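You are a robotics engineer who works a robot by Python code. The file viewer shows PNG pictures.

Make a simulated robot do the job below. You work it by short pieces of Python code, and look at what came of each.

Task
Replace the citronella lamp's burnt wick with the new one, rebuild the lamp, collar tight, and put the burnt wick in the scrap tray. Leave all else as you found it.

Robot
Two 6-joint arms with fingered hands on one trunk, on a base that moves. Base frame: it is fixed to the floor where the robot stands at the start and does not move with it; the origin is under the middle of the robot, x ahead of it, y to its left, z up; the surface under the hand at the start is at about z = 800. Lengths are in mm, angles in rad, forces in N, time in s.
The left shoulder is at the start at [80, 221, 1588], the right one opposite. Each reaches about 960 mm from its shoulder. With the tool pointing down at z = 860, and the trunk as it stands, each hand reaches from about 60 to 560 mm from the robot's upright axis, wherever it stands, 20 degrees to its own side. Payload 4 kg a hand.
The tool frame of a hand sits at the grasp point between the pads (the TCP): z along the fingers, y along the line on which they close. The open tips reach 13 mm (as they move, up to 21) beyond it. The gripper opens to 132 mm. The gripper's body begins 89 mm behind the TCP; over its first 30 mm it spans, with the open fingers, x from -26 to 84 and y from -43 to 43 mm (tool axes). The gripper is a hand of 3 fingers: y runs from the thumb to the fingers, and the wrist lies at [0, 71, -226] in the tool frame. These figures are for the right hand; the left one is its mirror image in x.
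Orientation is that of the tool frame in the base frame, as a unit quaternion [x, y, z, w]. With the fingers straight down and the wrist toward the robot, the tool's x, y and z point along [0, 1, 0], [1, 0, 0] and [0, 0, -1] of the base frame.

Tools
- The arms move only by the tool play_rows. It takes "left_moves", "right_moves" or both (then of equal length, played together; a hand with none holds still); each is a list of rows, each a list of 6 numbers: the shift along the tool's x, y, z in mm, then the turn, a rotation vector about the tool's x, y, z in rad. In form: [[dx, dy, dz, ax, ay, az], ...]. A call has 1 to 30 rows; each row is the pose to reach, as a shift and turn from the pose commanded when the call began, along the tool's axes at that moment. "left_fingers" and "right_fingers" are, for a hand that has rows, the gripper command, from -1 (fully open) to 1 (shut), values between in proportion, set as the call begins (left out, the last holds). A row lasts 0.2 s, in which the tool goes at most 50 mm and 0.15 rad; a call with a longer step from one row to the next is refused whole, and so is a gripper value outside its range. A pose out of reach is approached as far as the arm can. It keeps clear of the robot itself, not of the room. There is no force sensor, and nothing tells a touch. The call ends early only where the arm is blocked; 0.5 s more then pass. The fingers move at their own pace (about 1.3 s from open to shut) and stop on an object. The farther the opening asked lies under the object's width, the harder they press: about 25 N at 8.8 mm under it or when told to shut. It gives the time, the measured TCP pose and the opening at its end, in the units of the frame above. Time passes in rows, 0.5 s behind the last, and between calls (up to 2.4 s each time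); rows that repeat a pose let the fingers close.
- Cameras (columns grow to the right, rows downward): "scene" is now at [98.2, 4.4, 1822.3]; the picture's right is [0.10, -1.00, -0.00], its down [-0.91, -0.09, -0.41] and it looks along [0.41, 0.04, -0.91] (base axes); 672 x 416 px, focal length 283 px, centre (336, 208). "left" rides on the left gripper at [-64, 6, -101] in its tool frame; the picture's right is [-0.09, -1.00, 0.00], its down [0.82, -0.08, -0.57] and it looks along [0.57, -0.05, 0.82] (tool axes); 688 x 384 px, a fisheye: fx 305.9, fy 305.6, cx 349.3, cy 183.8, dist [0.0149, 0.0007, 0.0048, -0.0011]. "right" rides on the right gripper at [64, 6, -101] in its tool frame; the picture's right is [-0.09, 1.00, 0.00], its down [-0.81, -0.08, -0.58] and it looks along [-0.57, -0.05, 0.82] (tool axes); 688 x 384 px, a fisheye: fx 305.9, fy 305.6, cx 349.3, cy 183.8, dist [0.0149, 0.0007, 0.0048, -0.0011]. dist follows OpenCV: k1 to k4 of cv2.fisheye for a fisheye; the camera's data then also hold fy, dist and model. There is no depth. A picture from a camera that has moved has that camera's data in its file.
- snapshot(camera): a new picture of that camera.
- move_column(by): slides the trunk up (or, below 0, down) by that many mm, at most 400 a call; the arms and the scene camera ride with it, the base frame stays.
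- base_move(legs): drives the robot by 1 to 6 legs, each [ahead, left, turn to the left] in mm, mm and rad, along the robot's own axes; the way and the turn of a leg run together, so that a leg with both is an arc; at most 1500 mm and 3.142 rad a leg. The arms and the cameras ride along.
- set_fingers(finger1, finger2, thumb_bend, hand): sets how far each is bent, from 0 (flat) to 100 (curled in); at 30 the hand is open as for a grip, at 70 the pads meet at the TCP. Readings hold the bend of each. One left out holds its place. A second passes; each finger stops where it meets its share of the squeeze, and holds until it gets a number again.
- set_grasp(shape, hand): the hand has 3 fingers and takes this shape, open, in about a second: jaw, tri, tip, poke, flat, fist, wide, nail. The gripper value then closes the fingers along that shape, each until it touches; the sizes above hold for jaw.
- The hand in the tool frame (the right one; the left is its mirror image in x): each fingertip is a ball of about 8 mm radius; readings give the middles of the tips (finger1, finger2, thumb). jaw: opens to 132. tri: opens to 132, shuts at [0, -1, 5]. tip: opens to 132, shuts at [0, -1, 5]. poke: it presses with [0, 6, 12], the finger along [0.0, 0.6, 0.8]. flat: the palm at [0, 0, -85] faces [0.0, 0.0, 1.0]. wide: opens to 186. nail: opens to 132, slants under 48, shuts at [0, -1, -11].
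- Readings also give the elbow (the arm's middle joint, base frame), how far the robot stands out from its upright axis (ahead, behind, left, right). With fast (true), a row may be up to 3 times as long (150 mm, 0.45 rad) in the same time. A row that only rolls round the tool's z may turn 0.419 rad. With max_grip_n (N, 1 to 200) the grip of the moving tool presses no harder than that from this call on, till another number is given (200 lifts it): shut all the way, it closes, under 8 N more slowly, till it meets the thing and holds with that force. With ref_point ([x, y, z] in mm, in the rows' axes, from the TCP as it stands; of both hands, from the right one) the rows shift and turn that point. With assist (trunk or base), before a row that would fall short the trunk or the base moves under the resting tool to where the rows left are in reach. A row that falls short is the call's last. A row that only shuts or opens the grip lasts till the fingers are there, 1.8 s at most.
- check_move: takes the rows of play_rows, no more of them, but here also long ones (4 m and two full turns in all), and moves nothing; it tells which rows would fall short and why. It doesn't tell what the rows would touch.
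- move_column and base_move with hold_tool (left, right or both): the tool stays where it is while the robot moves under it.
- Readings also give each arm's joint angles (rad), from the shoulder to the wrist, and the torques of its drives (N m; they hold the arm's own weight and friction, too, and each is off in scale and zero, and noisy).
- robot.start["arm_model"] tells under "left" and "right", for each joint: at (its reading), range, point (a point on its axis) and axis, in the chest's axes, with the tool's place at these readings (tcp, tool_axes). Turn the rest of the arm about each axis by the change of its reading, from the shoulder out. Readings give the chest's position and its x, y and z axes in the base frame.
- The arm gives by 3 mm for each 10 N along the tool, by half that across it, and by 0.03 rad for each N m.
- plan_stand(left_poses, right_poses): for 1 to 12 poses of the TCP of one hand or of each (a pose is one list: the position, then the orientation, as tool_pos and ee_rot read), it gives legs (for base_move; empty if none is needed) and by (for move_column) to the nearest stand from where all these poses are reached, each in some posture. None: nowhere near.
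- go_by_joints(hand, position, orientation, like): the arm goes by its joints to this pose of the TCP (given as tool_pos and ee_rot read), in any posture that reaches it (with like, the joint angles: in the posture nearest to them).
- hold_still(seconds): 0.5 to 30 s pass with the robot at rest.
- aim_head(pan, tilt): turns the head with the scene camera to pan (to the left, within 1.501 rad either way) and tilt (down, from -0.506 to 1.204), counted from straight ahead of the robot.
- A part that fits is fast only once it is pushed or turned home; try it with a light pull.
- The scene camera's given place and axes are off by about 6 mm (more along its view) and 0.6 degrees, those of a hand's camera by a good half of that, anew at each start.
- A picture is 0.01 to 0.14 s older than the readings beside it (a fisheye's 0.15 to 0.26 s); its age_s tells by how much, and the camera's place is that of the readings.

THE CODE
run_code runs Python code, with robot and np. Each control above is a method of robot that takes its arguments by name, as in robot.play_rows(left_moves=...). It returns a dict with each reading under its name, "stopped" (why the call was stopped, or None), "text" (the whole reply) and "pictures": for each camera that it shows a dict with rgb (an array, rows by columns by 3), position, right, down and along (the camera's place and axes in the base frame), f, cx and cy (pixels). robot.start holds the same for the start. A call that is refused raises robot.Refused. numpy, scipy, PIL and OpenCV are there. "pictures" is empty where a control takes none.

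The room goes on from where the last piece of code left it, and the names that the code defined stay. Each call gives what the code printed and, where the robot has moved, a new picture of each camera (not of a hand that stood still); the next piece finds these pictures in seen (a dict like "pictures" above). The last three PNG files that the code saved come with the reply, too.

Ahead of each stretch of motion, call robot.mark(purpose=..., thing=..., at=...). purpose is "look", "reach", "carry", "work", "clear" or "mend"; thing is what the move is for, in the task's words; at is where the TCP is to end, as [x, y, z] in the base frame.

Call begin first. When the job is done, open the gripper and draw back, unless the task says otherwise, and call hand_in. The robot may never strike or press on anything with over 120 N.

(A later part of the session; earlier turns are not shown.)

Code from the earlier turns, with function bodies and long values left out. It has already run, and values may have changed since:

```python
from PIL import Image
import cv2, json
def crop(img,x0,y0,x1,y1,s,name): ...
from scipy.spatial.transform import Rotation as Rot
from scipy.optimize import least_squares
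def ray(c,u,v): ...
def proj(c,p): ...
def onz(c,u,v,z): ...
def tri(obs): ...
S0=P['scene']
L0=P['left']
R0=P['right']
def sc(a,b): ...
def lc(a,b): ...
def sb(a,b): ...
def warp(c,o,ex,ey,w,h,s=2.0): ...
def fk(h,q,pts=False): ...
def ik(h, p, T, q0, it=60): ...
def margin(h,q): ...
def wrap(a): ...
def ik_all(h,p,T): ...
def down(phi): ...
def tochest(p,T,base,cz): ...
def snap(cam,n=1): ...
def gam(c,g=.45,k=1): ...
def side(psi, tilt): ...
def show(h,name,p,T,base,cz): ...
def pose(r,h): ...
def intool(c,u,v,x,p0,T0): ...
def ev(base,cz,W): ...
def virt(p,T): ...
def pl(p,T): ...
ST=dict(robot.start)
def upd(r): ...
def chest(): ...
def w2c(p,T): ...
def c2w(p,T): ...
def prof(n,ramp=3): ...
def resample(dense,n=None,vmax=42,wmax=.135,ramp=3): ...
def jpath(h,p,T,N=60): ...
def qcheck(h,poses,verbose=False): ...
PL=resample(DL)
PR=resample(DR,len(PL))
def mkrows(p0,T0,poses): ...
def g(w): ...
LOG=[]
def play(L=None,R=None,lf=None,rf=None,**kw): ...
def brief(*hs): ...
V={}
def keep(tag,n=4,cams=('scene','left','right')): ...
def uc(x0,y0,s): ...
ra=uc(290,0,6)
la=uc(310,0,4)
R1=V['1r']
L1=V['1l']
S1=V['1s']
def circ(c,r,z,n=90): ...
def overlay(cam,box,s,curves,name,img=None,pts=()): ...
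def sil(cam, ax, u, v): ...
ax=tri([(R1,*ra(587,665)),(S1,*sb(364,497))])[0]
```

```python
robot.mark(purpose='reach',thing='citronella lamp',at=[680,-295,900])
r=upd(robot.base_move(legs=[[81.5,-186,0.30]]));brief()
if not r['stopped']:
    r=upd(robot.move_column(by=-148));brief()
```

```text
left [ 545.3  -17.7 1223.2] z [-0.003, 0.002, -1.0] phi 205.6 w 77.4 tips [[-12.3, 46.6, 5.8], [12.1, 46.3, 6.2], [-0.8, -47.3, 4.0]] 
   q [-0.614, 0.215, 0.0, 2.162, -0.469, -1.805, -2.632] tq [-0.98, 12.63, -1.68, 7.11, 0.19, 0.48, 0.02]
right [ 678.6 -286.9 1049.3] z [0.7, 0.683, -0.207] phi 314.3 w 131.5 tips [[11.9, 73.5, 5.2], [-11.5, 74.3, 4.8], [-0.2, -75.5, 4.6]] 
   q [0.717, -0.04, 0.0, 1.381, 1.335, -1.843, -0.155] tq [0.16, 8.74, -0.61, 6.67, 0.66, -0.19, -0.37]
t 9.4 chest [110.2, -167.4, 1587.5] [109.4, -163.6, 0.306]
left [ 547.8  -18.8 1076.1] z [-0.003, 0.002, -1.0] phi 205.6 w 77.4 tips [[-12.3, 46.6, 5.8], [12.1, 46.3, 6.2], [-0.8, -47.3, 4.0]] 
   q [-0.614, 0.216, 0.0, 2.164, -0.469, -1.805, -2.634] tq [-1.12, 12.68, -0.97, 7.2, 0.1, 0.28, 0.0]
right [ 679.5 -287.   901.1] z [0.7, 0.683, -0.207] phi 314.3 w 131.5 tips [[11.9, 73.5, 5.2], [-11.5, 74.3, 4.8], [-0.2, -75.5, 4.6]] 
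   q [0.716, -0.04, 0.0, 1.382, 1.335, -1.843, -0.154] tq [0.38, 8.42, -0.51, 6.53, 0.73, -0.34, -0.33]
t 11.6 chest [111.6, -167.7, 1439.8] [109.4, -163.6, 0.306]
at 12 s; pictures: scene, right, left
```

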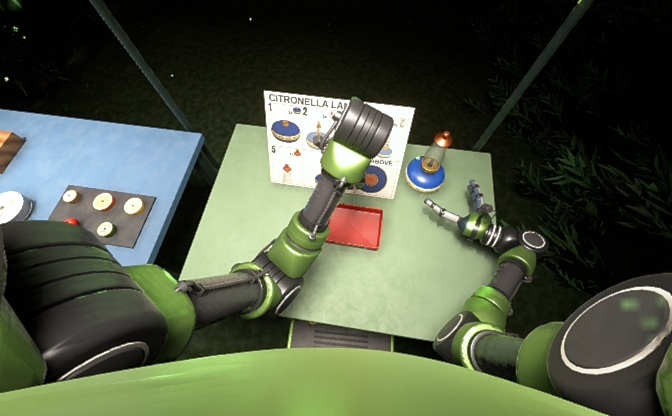

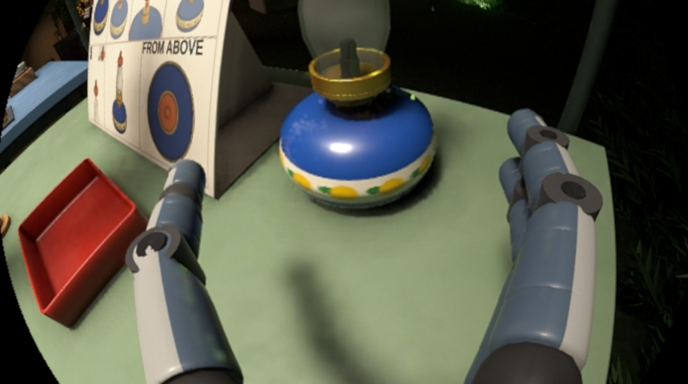

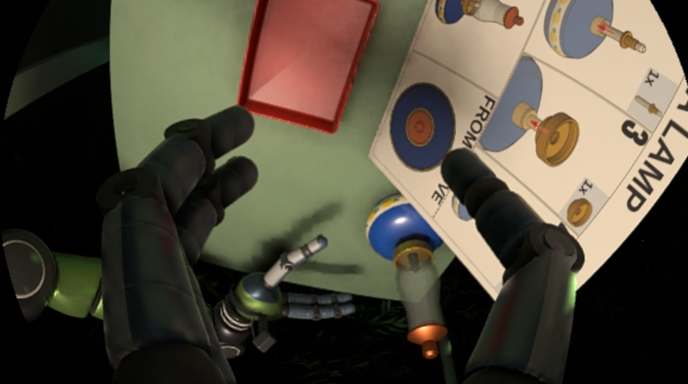

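```python
keep('2')
crop(V['2r']['rgb'],265,0,455,225,6,'a.png')
crop(V['2l']['rgb'],350,140,510,370,6,'b.png')
crop(V['2s']['rgb'],320,95,500,260,6,'c.png')
```

```text
at 12 s; pictures: a.png, b.png, c.png
```

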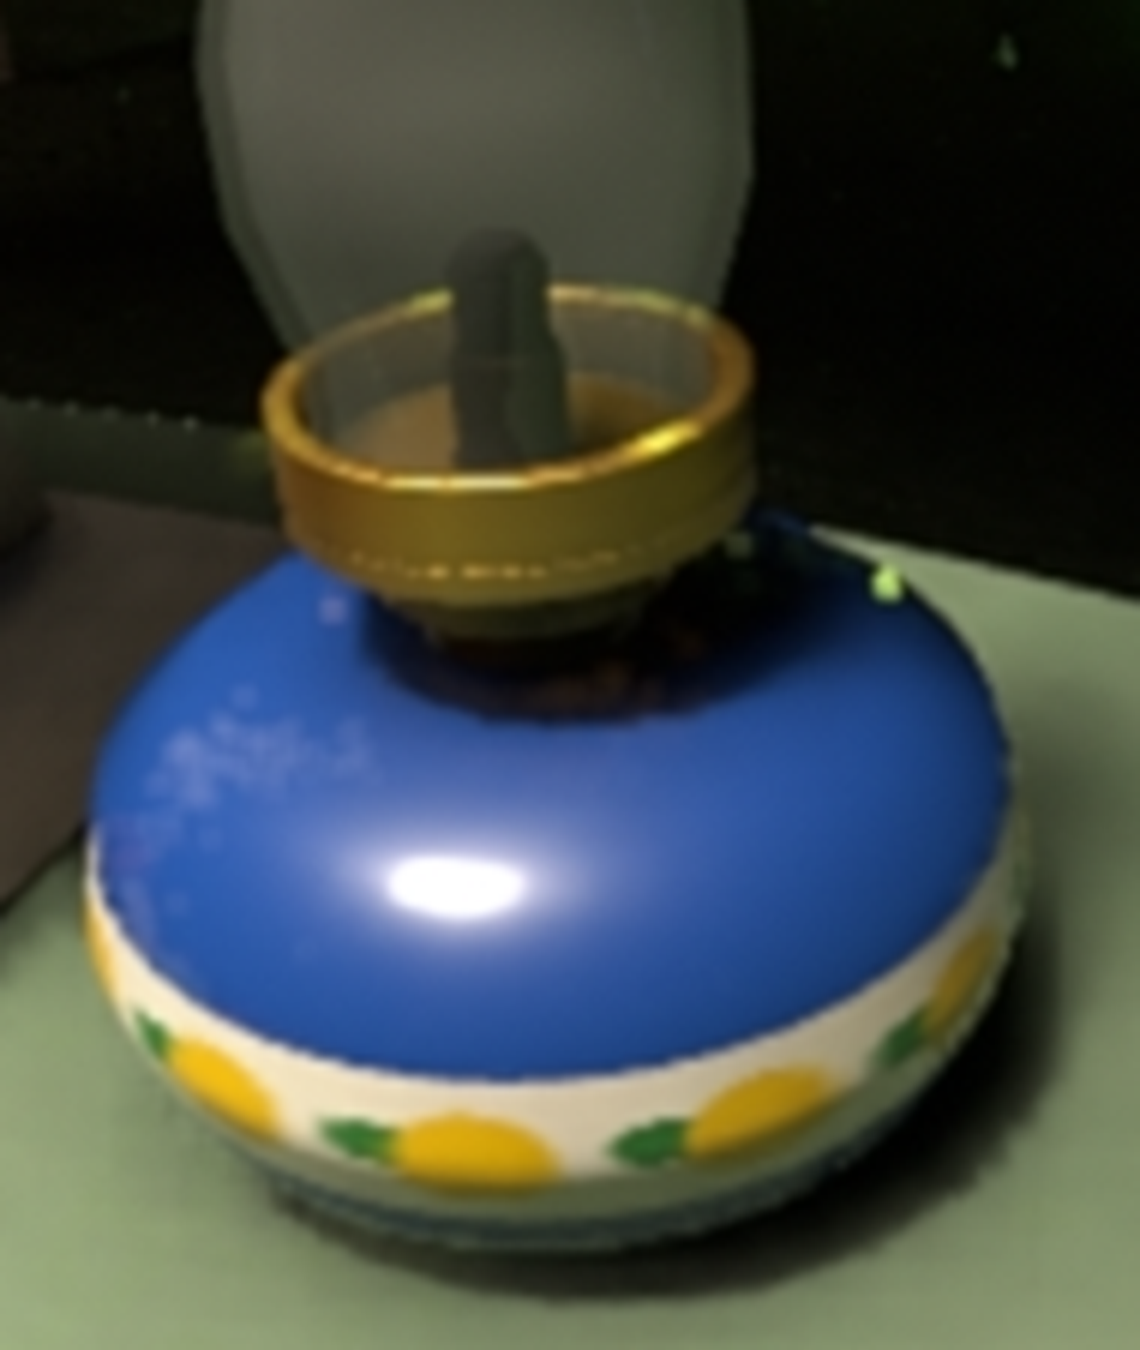

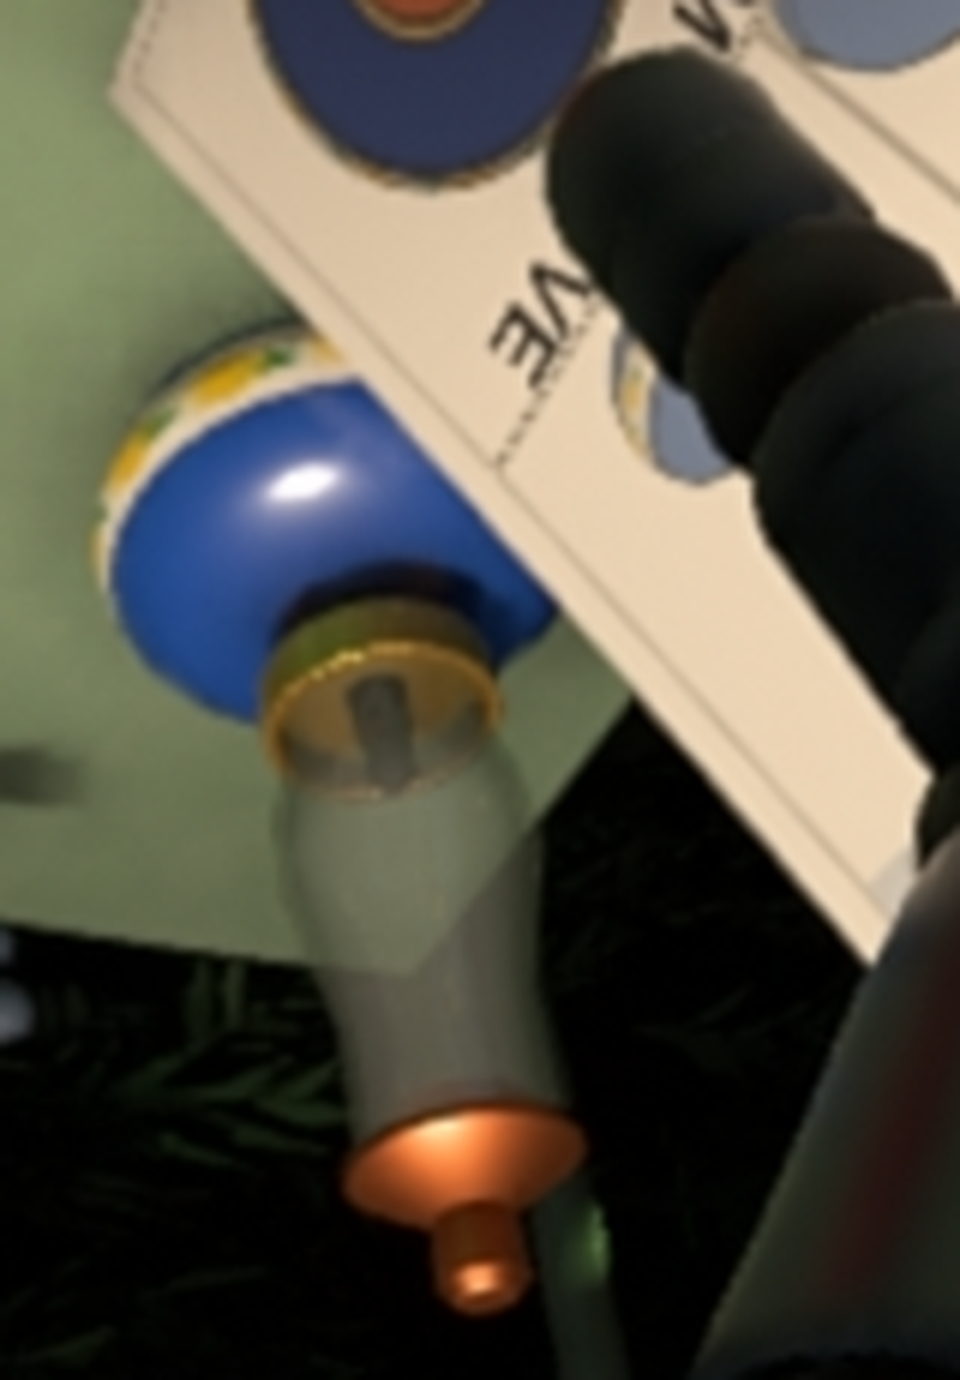

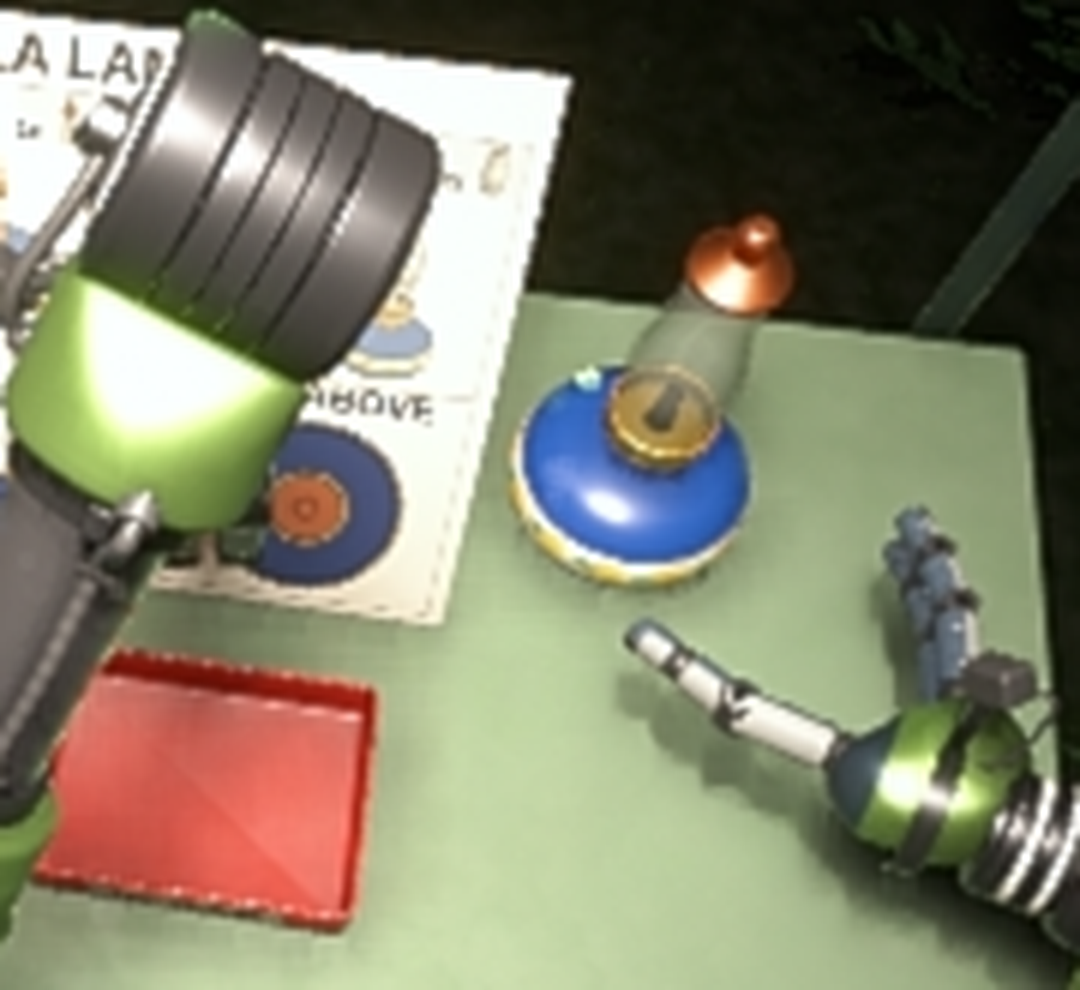

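```python
def tipsw(h,st=None):
    st=st or ST;p,T=pose(st,h);return np.array(st[h+'_fingertips'])@T.T+p
def ball(cam,c,r=8,n=40):
    d=c-cam['position'];D=np.linalg.norm(d);d/=D;a=np.cross(d,[0,0,1.]);a/=np.linalg.norm(a);b=np.cross(d,a);t=np.linspace(0,2*np.pi,n)
    return c+r/np.sqrt(1-(r/D)**2)*(np.outer(np.cos(t),a)+np.outer(np.sin(t),b))
R2,L2,S2=V['2r'],V['2l'],V['2s']
def gm(c,gm_=.55): return (255*(c['rgb']/255.)**gm_).astype(np.uint8)
a=overlay(R2,(140,100,260,220),5,[ball(R2,t) for t in tipsw('right')],None)
b=overlay(R2,(470,90,590,210),5,[ball(R2,t) for t in tipsw('right')],None)
c=overlay(L2,(170,90,290,210),5,[ball(L2,t) for t in tipsw('left')],None,gm(L2))
d=overlay(L2,(410,120,530,240),5,[ball(L2,t) for t in tipsw('left')],None,gm(L2))
Image.fromarray(np.vstack([np.hstack([a,b]),np.hstack([c,d])])).save('a.png')
overlay(L2,(230,220,370,360),7,[ball(L2,t) for t in tipsw('right')],'b.png',gm(L2),pts=[R2['position']])
overlay(S2,(410,165,510,245),10,[ball(S2,t) for t in tipsw('right')],'c.png',pts=[R2['position']]);
```

```text
at 12 s; pictures: a.png, b.png, c.png
```

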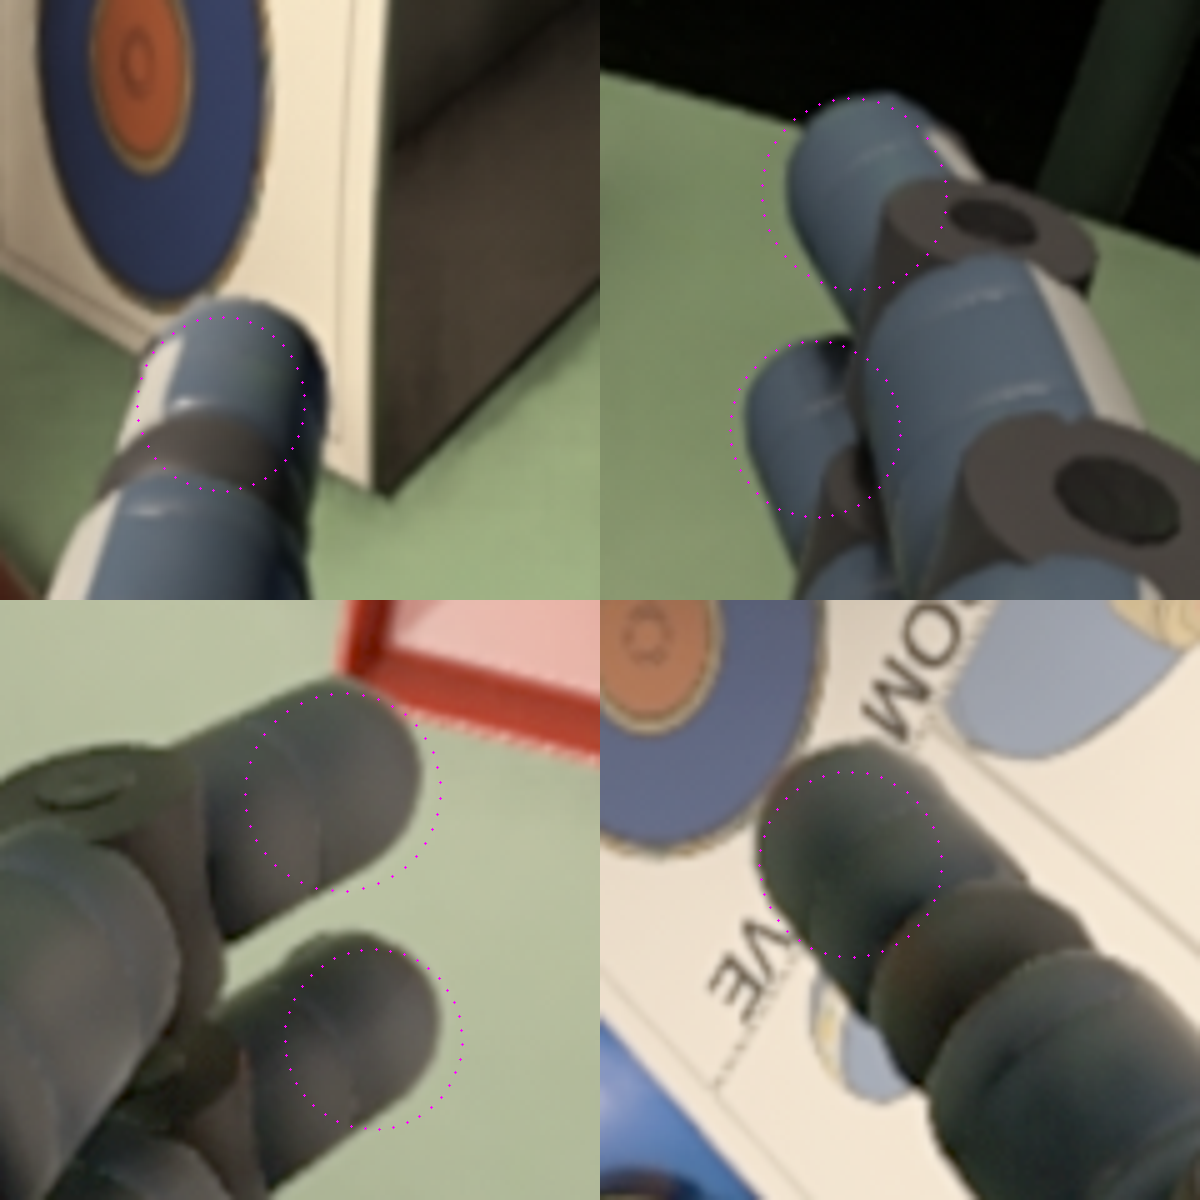

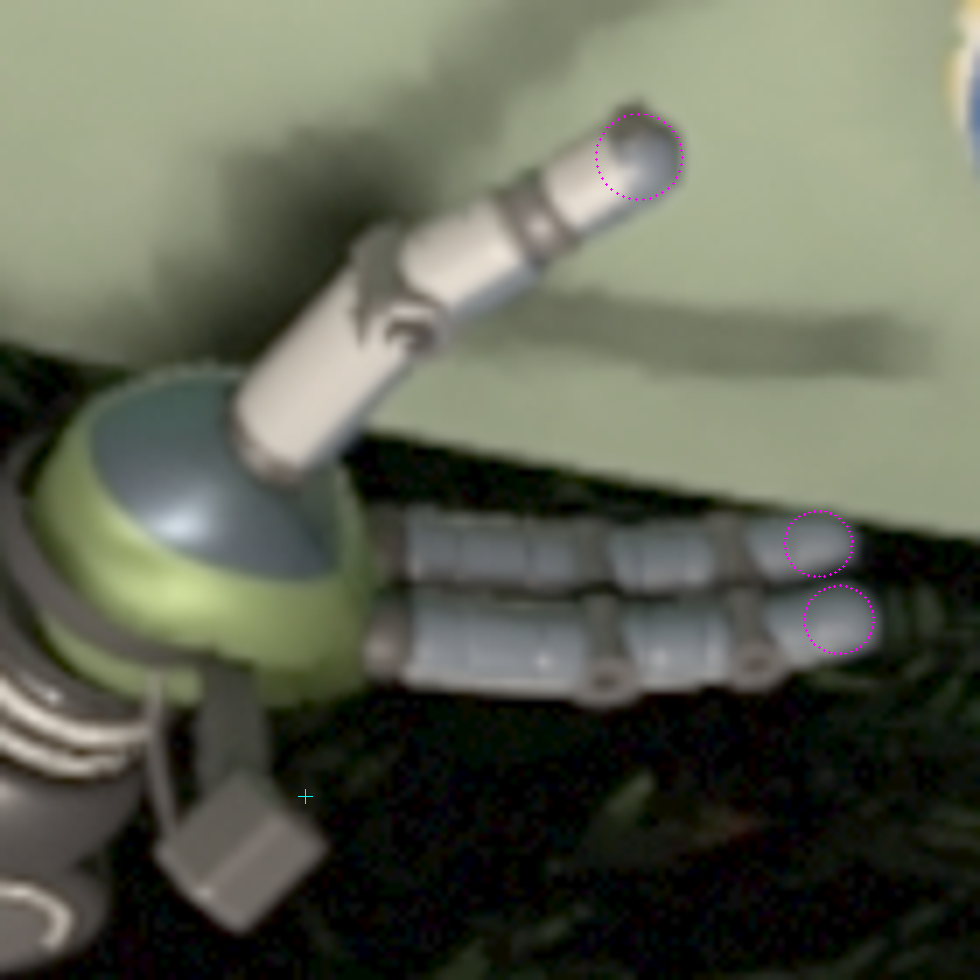

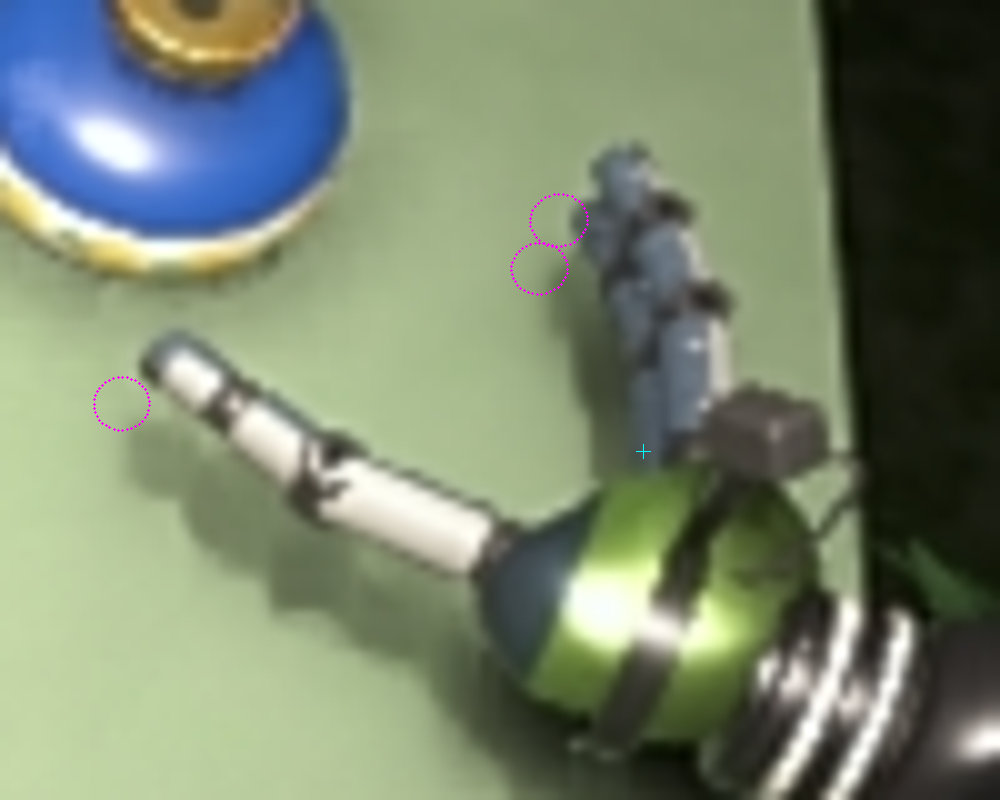

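```python
CAL={'s':np.zeros(6),'l':np.zeros(6),'r':np.zeros(6)}
def cor(c,k,cal=None):
    x=(cal or CAL)[k];M=np.c_[c['right'],c['down'],c['along']];U,_,Vt=np.linalg.svd(M);M=U@Vt
    M2=M@Rot.from_rotvec(x[3:]).as_matrix();d=dict(c);d.update(position=c['position']+M@x[:3],right=M2[:,0],down=M2[:,1],along=M2[:,2]);return d
V['0s'],V['0l'],V['0r']=S0,L0,R0
r2=uc(265,0,6);l2=uc(350,140,6);s2=uc(320,95,6);rb=uc(110,0,5)
OBS={'br':[('1r',ra(143,1212)),('1l',la(464,528)),('2r',uc(140,100,5)(388,497)),('2l',l2(108,93)),('2s',s2(442,625)),('0s',sc(692,490))],
'circ':[('1r',rb(742,770)),('1l',la(586,406)),('2r',uc(140,100,5)(133,65)),('2l',uc(410,120,5)(48,37)),('2s',s2(305,508)),('0s',sc(584,434))],
'tr':[('1l',la(1018,888)),('2s',s2(573,75)),('0s',sc(706,108))],
'bl':[('1r',rb(78,884)),('0l',lc(268,690)),('2r',(89,121))],
'knob':[('1r',ra(562,28)),('2l',l2(480,1287)),('2s',s2(760,232)),('0s',sb(480,182))],
'tblfr':[('2l',l2(407,975)),('2s',s2(1022,349)),('0r',(671,88)),('0s',(451,131)),('2r',(606,148))],
'tblnr':[('0s',(507,279)),('0r',(204,220))],
'newtip':[('1r',(39,260)),('0l',lc(314,1172)),('0s',sc(288,817))],
'oldtip':[('1r',ra(585,606)),('2r',r2(497,255)),('2l',l2(391,778))]}
tr_,tl_=tipsw('right'),tipsw('left')
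KN=[('2l',uc(230,220,7)(640,152),tr_[2],1.5),('2l',uc(230,220,7)(845,622),tr_[0],1.5),('2l',uc(230,220,7)(826,546),tr_[1],1.5),
('2s',uc(410,165,10)(174,358),tr_[2],1),('2s',uc(410,165,10)(620,175),tr_[0],1),('2s',uc(410,165,10)(600,222),tr_[1],1),
('2r',uc(140,100,5)(232,398),tr_[2],2.5),('2r',uc(470,90,5)(280,188),tr_[0],2.5),('2r',uc(470,90,5)(228,425),tr_[1],2.5),
('2l',uc(170,90,5)(325,180),tl_[0],2.5),('2l',uc(170,90,5)(352,422),tl_[1],2.5),('2l',uc(410,120,5)(255,245),tl_[2],2.5)]
# outline points of level circles on the lamp's axis
CIRC={'rim':[('2r',r2(*p)) for p in [(261,412),(290,357),(400,298),(600,282),(700,305),(756,372),(720,432),(600,476),(440,492),(330,472)]]+[('2l',l2(*p)) for p in [(265,735),(300,668),(385,640),(470,660),(503,712),(440,795),(350,803)]]+[('1r',ra(*p)) for p in [(457,672),(716,665),(587,742),(520,728),(660,722),(640,600),(520,606)]],
'band':[('2r',r2(*p)) for p in [(103,880),(160,965),(280,1043),(480,1080),(700,1060),(860,995),(980,890)]]+[('2l',l2(*p)) for p in [(112,545),(150,465),(250,402),(345,380)]]+[('1r',ra(*p)) for p in [(340,900),(420,990),(570,1028),(720,1000),(825,925)]],
'brim':[('2l',l2(*p)) for p in [(343,1185),(380,1130),(470,1102),(550,1108),(586,1145)]]+[('1r',ra(*p)) for p in [(441,185),(500,216),(570,223),(650,208),(698,172)]]}
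def circres(c,uv,cen,r,z):
    q=proj(c,circ(cen,r,z,361));i=np.argmin(((q-uv)**2).sum(1));t=q[(i+1)%360]-q[(i-1)%360];t/=np.linalg.norm(t);d=np.array(uv)-q[i];return t[0]*d[1]-t[1]*d[0]
names=list(OBS);p0=np.concatenate([tri([(V[k],*uv) for k,uv in OBS[n]])[0] for n in names])
def unpack(x): return {'s':x[0:6],'l':x[6:12],'r':x[12:18]},x[18:21],x[21:29],x[29:].reshape(-1,3)
def res(x):
    cal,off,lm,pp=unpack(x);C={}
    for k in V:
        c=cor(V[k],k[1],cal)
        if k[0] in'01':
            Rz=Rot.from_rotvec([0,0,off[2]]).as_matrix();c=dict(c,position=Rz@c['position']+[off[0],off[1],0],right=Rz@c['right'],down=Rz@c['down'],along=Rz@c['along'])
        C[k]=c
    o=[]
    for n,p in zip(names,pp):
        for k,uv in OBS[n]: o+=list((proj(C[k],p)-uv)/(1. if k[0]=='2' else 1.3))
    for k,uv,p,s in KN: o+=list((proj(C[k],p)-uv)/s)
    for j,n in enumerate(CIRC):
        for k,uv in CIRC[n]: o.append(circres(C[k],uv,lm[:2],lm[2+2*j],lm[3+2*j])/1.2)
    for n in('knob','oldtip'): o+=list((pp[names.index(n)][:2]-lm[:2])/.7)
    o+=[(pp[names.index('tblfr')][2]-pp[names.index('tblnr')][2])/1,(pp[names.index('br')][2]-pp[names.index('bl')][2])/1,(pp[names.index('br')][2]-pp[names.index('tblfr')][2]-2)/2]
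    o+=list(x[0:3]/7)+list(x[3:6]/.012)+list(x[6:9]/2.5)+list(x[9:12]/.006)+list(x[12:15]/2.5)+list(x[15:18]/.006)+list(off/[3,3,.004])
    return np.array(o)
x0=np.r_[np.zeros(21),772,-204,30,900,66,840,25,1013,p0]
f=least_squares(res,x0,x_scale='jac',loss='soft_l1');cal,off,lm,pp=unpack(f.x)
print('rms',np.sqrt(np.mean(f.fun**2)),np.abs(f.fun).max())
for k in cal: print(k,cal[k][:3],np.degrees(cal[k][3:]))
print('off',off[:2],off[2]);print('lamp',lm)
for n,p in zip(names,pp): print(n,p)
CAL={k:v.copy() for k,v in cal.items()}
```

```text
rms 0.6483935349363337 4.13010467871039
s [-0.22  7.44 14.18] [-0.36 -0.66  0.05]
l [0.46 1.19 1.71] [0.11 0.01 0.25]
r [-0.15 -1.18  0.67] [-0.6  -0.23 -0.28]
off [-2.12 -0.89] -0.0013903673575977923
lamp [ 765.72 -205.01   29.68  891.99   63.1   836.22   25.04 1010.27]
br [ 649.18 -136.68  795.  ]
circ [658.11 -46.29 854.29]
tr [ 795.97 -102.49 1062.87]
bl [547.78 276.63 794.9 ]
knob [ 765.62 -204.99 1039.54]
tblfr [ 963.57 -405.64  791.63]
tblnr [ 345.49 -565.63  791.38]
newtip [326.92 132.37 896.41]
oldtip [ 765.63 -205.04  907.48]
at 12 s; pictures: none, as the robot has not moved
```

```python
def C_(k): return cor(V[k],k[-1])
LAMP=lm[:2].copy()
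def envelope(cam,pts,ax,zs):
    out=[]
    for z in zs:
        out.append(min(np.linalg.norm(onz(cam,*p,z)[:2]-ax) for p in pts))
    return np.array(out)
from scipy.interpolate import splprep,splev
outl=np.array([(300,552),(220,600),(150,670),(103,755),(87,850),(84,920),(105,1000),(165,1085),(260,1170),(400,1232),(560,1250),(720,1222),(860,1140),(960,1040),(1015,930),(1026,850),(1008,750),(965,655),(900,580),(820,530)])
tck,_=splprep(outl.T,s=30);pts=[r2(a,b) for a,b in zip(*splev(np.linspace(0,1,300),tck))]
zs=np.arange(790,862,4);print(np.c_[zs,envelope(C_('2r'),pts[:150],LAMP,zs),envelope(C_('2r'),pts[150:],LAMP,zs)])
def hit(cam,uv,ax,r):
    d=ray(cam,*uv);o=cam['position'];q=o[:2]-ax;A=d[:2]@d[:2];B=2*q@d[:2];Cc=q@q-r*r;t=(-B-np.sqrt(B*B-4*A*Cc))/2/A;return o+t*d
c=C_('2r')
print('band top',hit(c,r2(520,1080),LAMP,63.1),'lemon mid',hit(c,r2(480,1155),LAMP,66),'band low',hit(c,r2(560,1212),LAMP,63.5))
print('cup top',hit(c,r2(500,492),LAMP,29.7),'cup low',hit(c,r2(520,578),LAMP,29.7),hit(c,r2(520,602),LAMP,27),'boss low',hit(c,r2(530,640),LAMP,19))
c=C_('1r')
for n,(a,b) in dict(topL=(464,260),topR=(686,260),neckL=(468,360),neckR=(688,360),bulgeL=(442,515),bulgeR=(723,515)).items(): print(n,sil(c,LAMP,*ra(a,b)))
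overlay(C_('2r'),(265,0,455,225),6,[circ(LAMP,29.7,892),circ(LAMP,63.1,836.2),circ(LAMP,66,826),circ(LAMP,29.7,878),circ(LAMP,50,793)],'a.png',gm(V['2r'],.6));
```

```text
[[790.    51.16  51.11]
 [794.    54.23  54.06]
 [798.    57.31  56.51]
 [802.    60.31  58.83]
 [806.    62.73  61.02]
 [810.    64.6   63.04]
 [814.    66.05  64.53]
 [818.    67.07  65.3 ]
 [822.    67.56  65.5 ]
 [826.    67.25  65.11]
 [830.    66.18  64.18]
 [834.    64.74  62.76]
 [838.    62.87  60.87]
 [842.    60.2   58.44]
 [846.    55.1   55.27]
 [850.    49.14  50.34]
 [854.    43.53  45.82]
 [858.    38.42  41.95]]
band top [ 717.13 -245.27  836.63] lemon mid [ 711.69 -242.91  827.  ] band low [ 718.68 -247.66  813.57]
cup top [ 743.28 -224.46  891.66] cup low [ 744.04 -225.31  880.78] [ 745.72 -223.15  876.  ] boss low [ 751.73 -217.87  865.6 ]
topL (22.4, 994.5)
topR (-21.6, 993.5)
neckL (23.0, 972.1)
neckR (-22.0, 971.2)
bulgeL (30.8, 935.8)
bulgeR (-29.8, 934.8)
at 12 s; pictures: a.png
```

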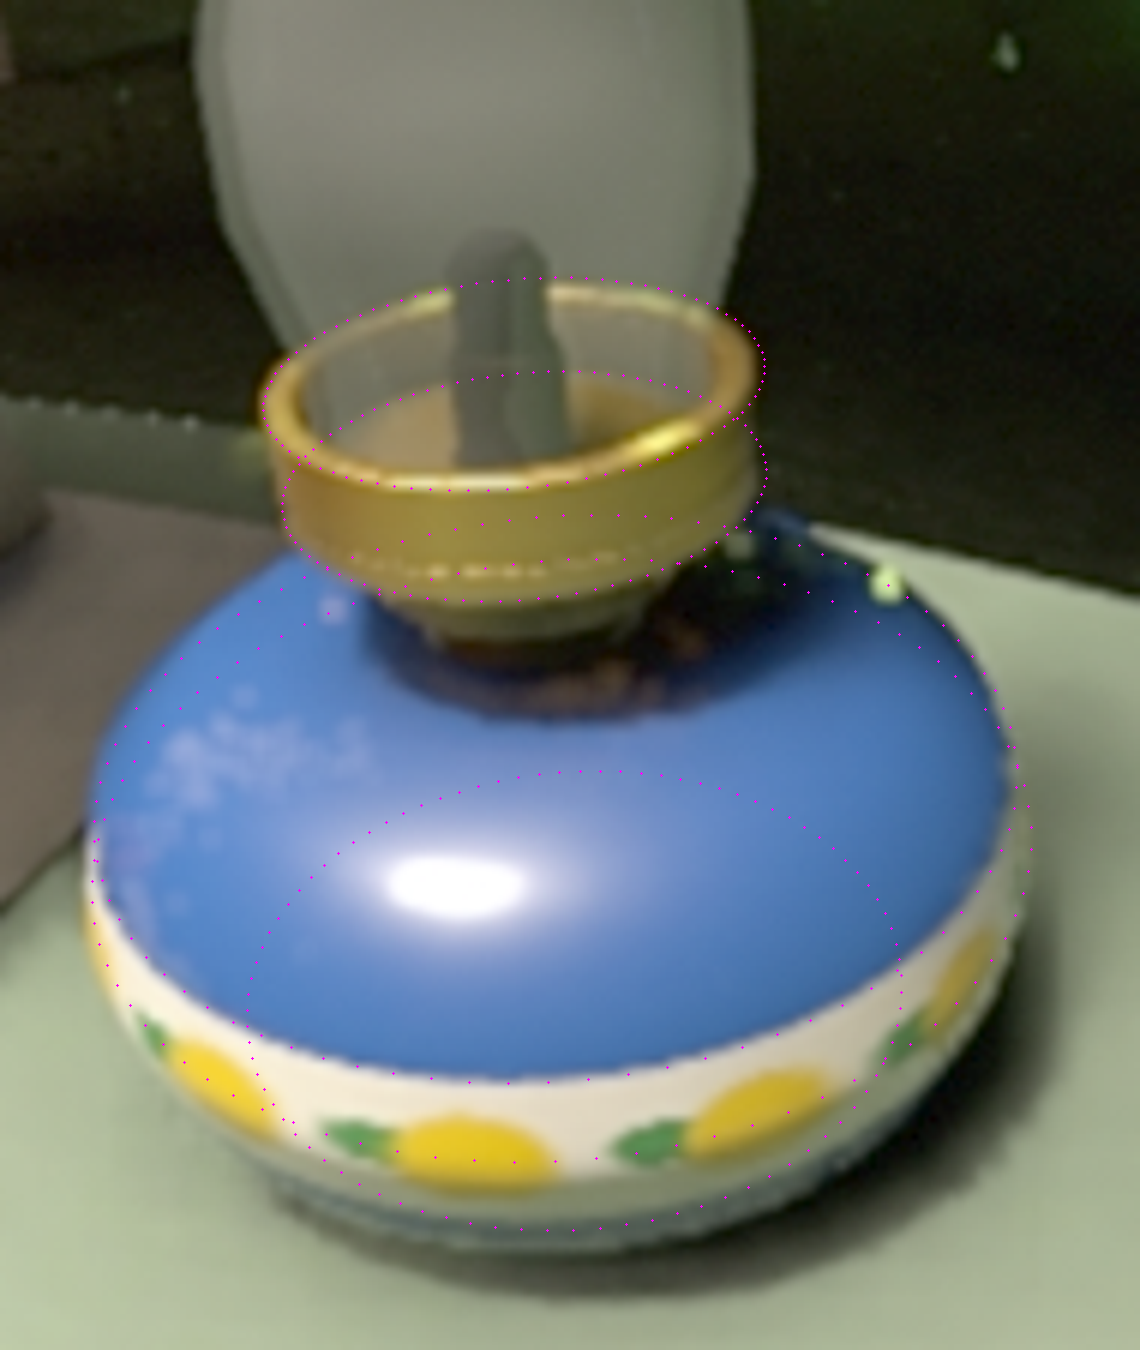

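```python
from scipy.spatial.transform import Slerp
def path(h,wps,blend=25,start=None,N=40):
    # waypoints (p,T); corners are rounded
    pts=[start or pose(ST,h)]+[(np.array(p,float),T) for p,T in wps];D=[pts[0]]
    def mix(a,b,f): return (a[0]+f*(b[0]-a[0]),a[1]@Rot.from_rotvec(f*Rot.from_matrix(a[1].T@b[1]).as_rotvec()).as_matrix())
    bl=blend if np.ndim(blend) else [blend]*len(pts)
    for i in range(1,len(pts)):
        a,b=pts[i-1],pts[i]
        if i<len(pts)-1:
            c=pts[i+1];la_=np.linalg.norm(b[0]-a[0]);lb=np.linalg.norm(c[0]-b[0])
            fa=min(.5 if i>1 else .95,bl[i-1]/max(la_,1e-6));fb=min(.5 if i<len(pts)-2 else .95,bl[i-1]/max(lb,1e-6))
            u,v=mix(b,a,fa),mix(b,c,fb);s=D[-1]
            D+=[mix(s,u,f) for f in np.linspace(0,1,N)[1:]]
            D+=[mix(mix(u,b,f),mix(b,v,f),f) for f in np.linspace(0,1,N)[1:]]
        else:
            s=D[-1];D+=[mix(s,b,f) for f in np.linspace(0,1,N)[1:]]
    return D
TABLE=793.
TR=side(46,12);GR=np.array([766.2,-205.5,824.5])-7*TR[:,2]
W=np.array([610,-255.])
base=tuple(ST['robot x, y, heading']);cz=1440
show('right','L',GR,TR,base,cz);show('right','W',GR+[*(W-LAMP),12],TR,base,cz)
for phi in (155,160,250,265): show('left','collar %d'%phi,[*W,890],down(phi),base,cz)
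for phi in (190,210): show('left','over cap %d'%phi,[*W,1070],down(phi),base,cz)
robot.mark(purpose='reach',thing='lamp fount',at=GR.tolist())
upd(robot.set_grasp(shape='wide',hand='right'));brief('right')
PRr=resample(path('right',[(GR-50*TR[:,2],TR),(GR,TR)],35),vmax=24)
print(len(PRr),qcheck('right',PRr))
r=play(R=PRr,rf=1-2*158/186);brief('right')
```

```text
L [ 0.47  0.31  0.66  1.38 -1.57 -0.47] m 0.44 elbow [ 214. -289. 1096.]
W [ 0.75 -0.14  1.27  1.25 -1.84 -0.38] m 0.17 elbow [  69. -209. 1064.]
collar 155 [-0.91  0.39  1.32 -0.13 -1.02 -2.94] m 0.06 elbow [ 188.   82. 1108.]
collar 160 [-0.93  0.39  1.31 -0.2  -1.03 -2.83] m 0.17 elbow [ 187.   80. 1108.]
collar 250 [-1.01  0.71  0.78 -0.66 -1.73 -1.25] m 0.28 elbow [ 226.   -9. 1181.]
collar 265 [-0.99  0.8   0.61 -0.58 -1.81 -1.  ] m 0.20 elbow [ 241.  -26. 1208.]
over cap 190 [-0.98  0.56  1.57 -0.5  -1.63 -2.45] m 0.38 elbow [ 209.   28. 1144.]
over cap 210 [-1.01  0.62  1.48 -0.66 -1.77 -2.16] m 0.24 elbow [ 212.   13. 1157.]
right [ 679.3 -287.   900.6] z [0.7, 0.683, -0.207] phi 314.3 w 186.3 tips [[11.9, 101.7, -12.1], [-11.4, 103.1, -12.4], [0.1, -102.9, -13.4]] 
   q [0.716, -0.04, 0.0, 1.377, 1.333, -1.841, -0.157] tq [0.28, 8.26, -0.39, 7.21, 0.72, -0.17, -0.22]
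t 12.5 chest [111.2, -167.7, 1440.0] [109.4, -163.6, 0.306]
9 0.18416806278127562
right [ 761.9 -211.7  825.3] z [0.68, 0.703, -0.209] phi 315.9 w 159.8 tips [[12.0, 86.4, -3.2], [-11.7, 86.9, -3.1], [0.0, -88.0, -4.9]] 
   q [0.464, 0.302, 0.0, 0.688, 1.382, -1.566, -0.454] tq [0.73, 12.51, -0.33, 5.71, 0.57, -0.55, -0.26]
t 15.5 chest [111.9, -167.6, 1440.0] [109.4, -163.6, 0.306]
at 15 s; pictures: scene, right
```

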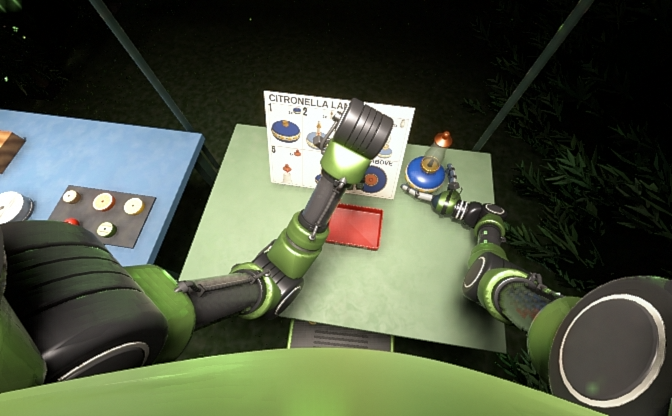

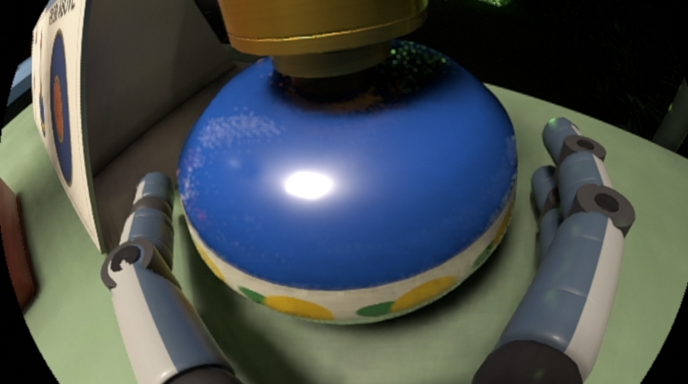

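```python
keep('3',3,('left','right'))
overlay(C_('3r'),(90,0,640,384),2,[circ(LAMP,29.7,892),circ(LAMP,63.1,836.2),circ(LAMP,66.3,824),circ(LAMP,29.7,880.8),circ(LAMP,19,865.6)],'a.png',gm(V['3r'],.6))
overlay(C_('3l'),(290,150,490,370),5,[ball(C_('3l'),t) for t in tipsw('right')]+[circ(LAMP,63.1,836.2)],'b.png',gm(V['3l'],.7));
```

```text
at 15 s; pictures: a.png, b.png
```

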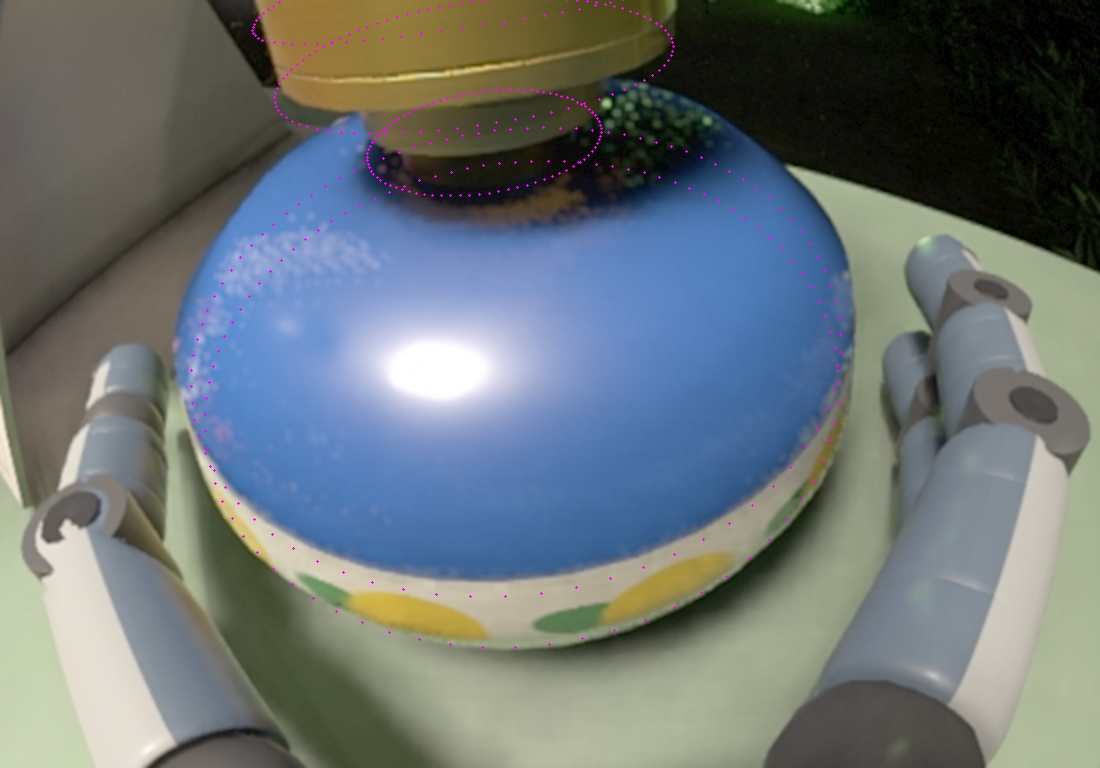

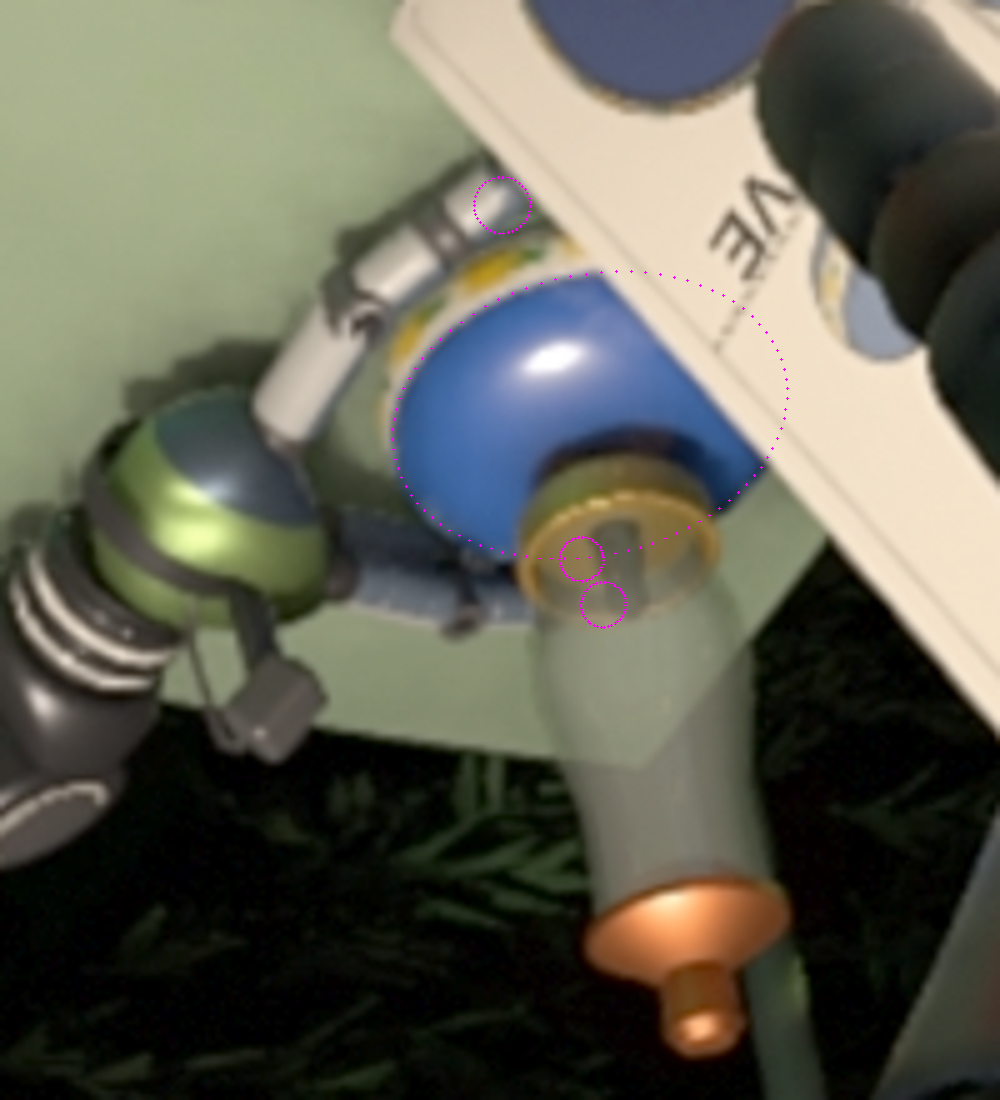

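```python
Z6=[0.]*6
r=upd(robot.play_rows(right_moves=[Z6],right_fingers=1));brief('right');print(ST['right_bend'])
keep('4',3,('left','right'))
a=np.hstack([V['3r']['rgb'],V['4r']['rgb']]);Image.fromarray(a).save('a.png')
a=np.hstack([V['3l']['rgb'][150:370,290:490],V['4l']['rgb'][150:370,290:490]]);Image.fromarray(a).resize((1600,880),Image.BICUBIC).save('b.png')
```

```text
right [ 761.4 -210.4  824.9] z [0.678, 0.704, -0.211] phi 316.0 w 122.9 tips [[12.7, 67.1, 4.7], [-12.0, 65.2, 6.3], [-0.4, -75.2, 2.4]] 
   q [0.464, 0.3, 0.0, 0.686, 1.381, -1.567, -0.456] tq [0.84, 13.25, -0.83, 6.85, 0.96, 0.08, -0.26]
t 17.7 chest [111.2, -167.4, 1440.0] [109.4, -163.6, 0.306]
[34.0, 35.0, 32.0]
at 18 s; pictures: scene, right, a.png, b.png
```

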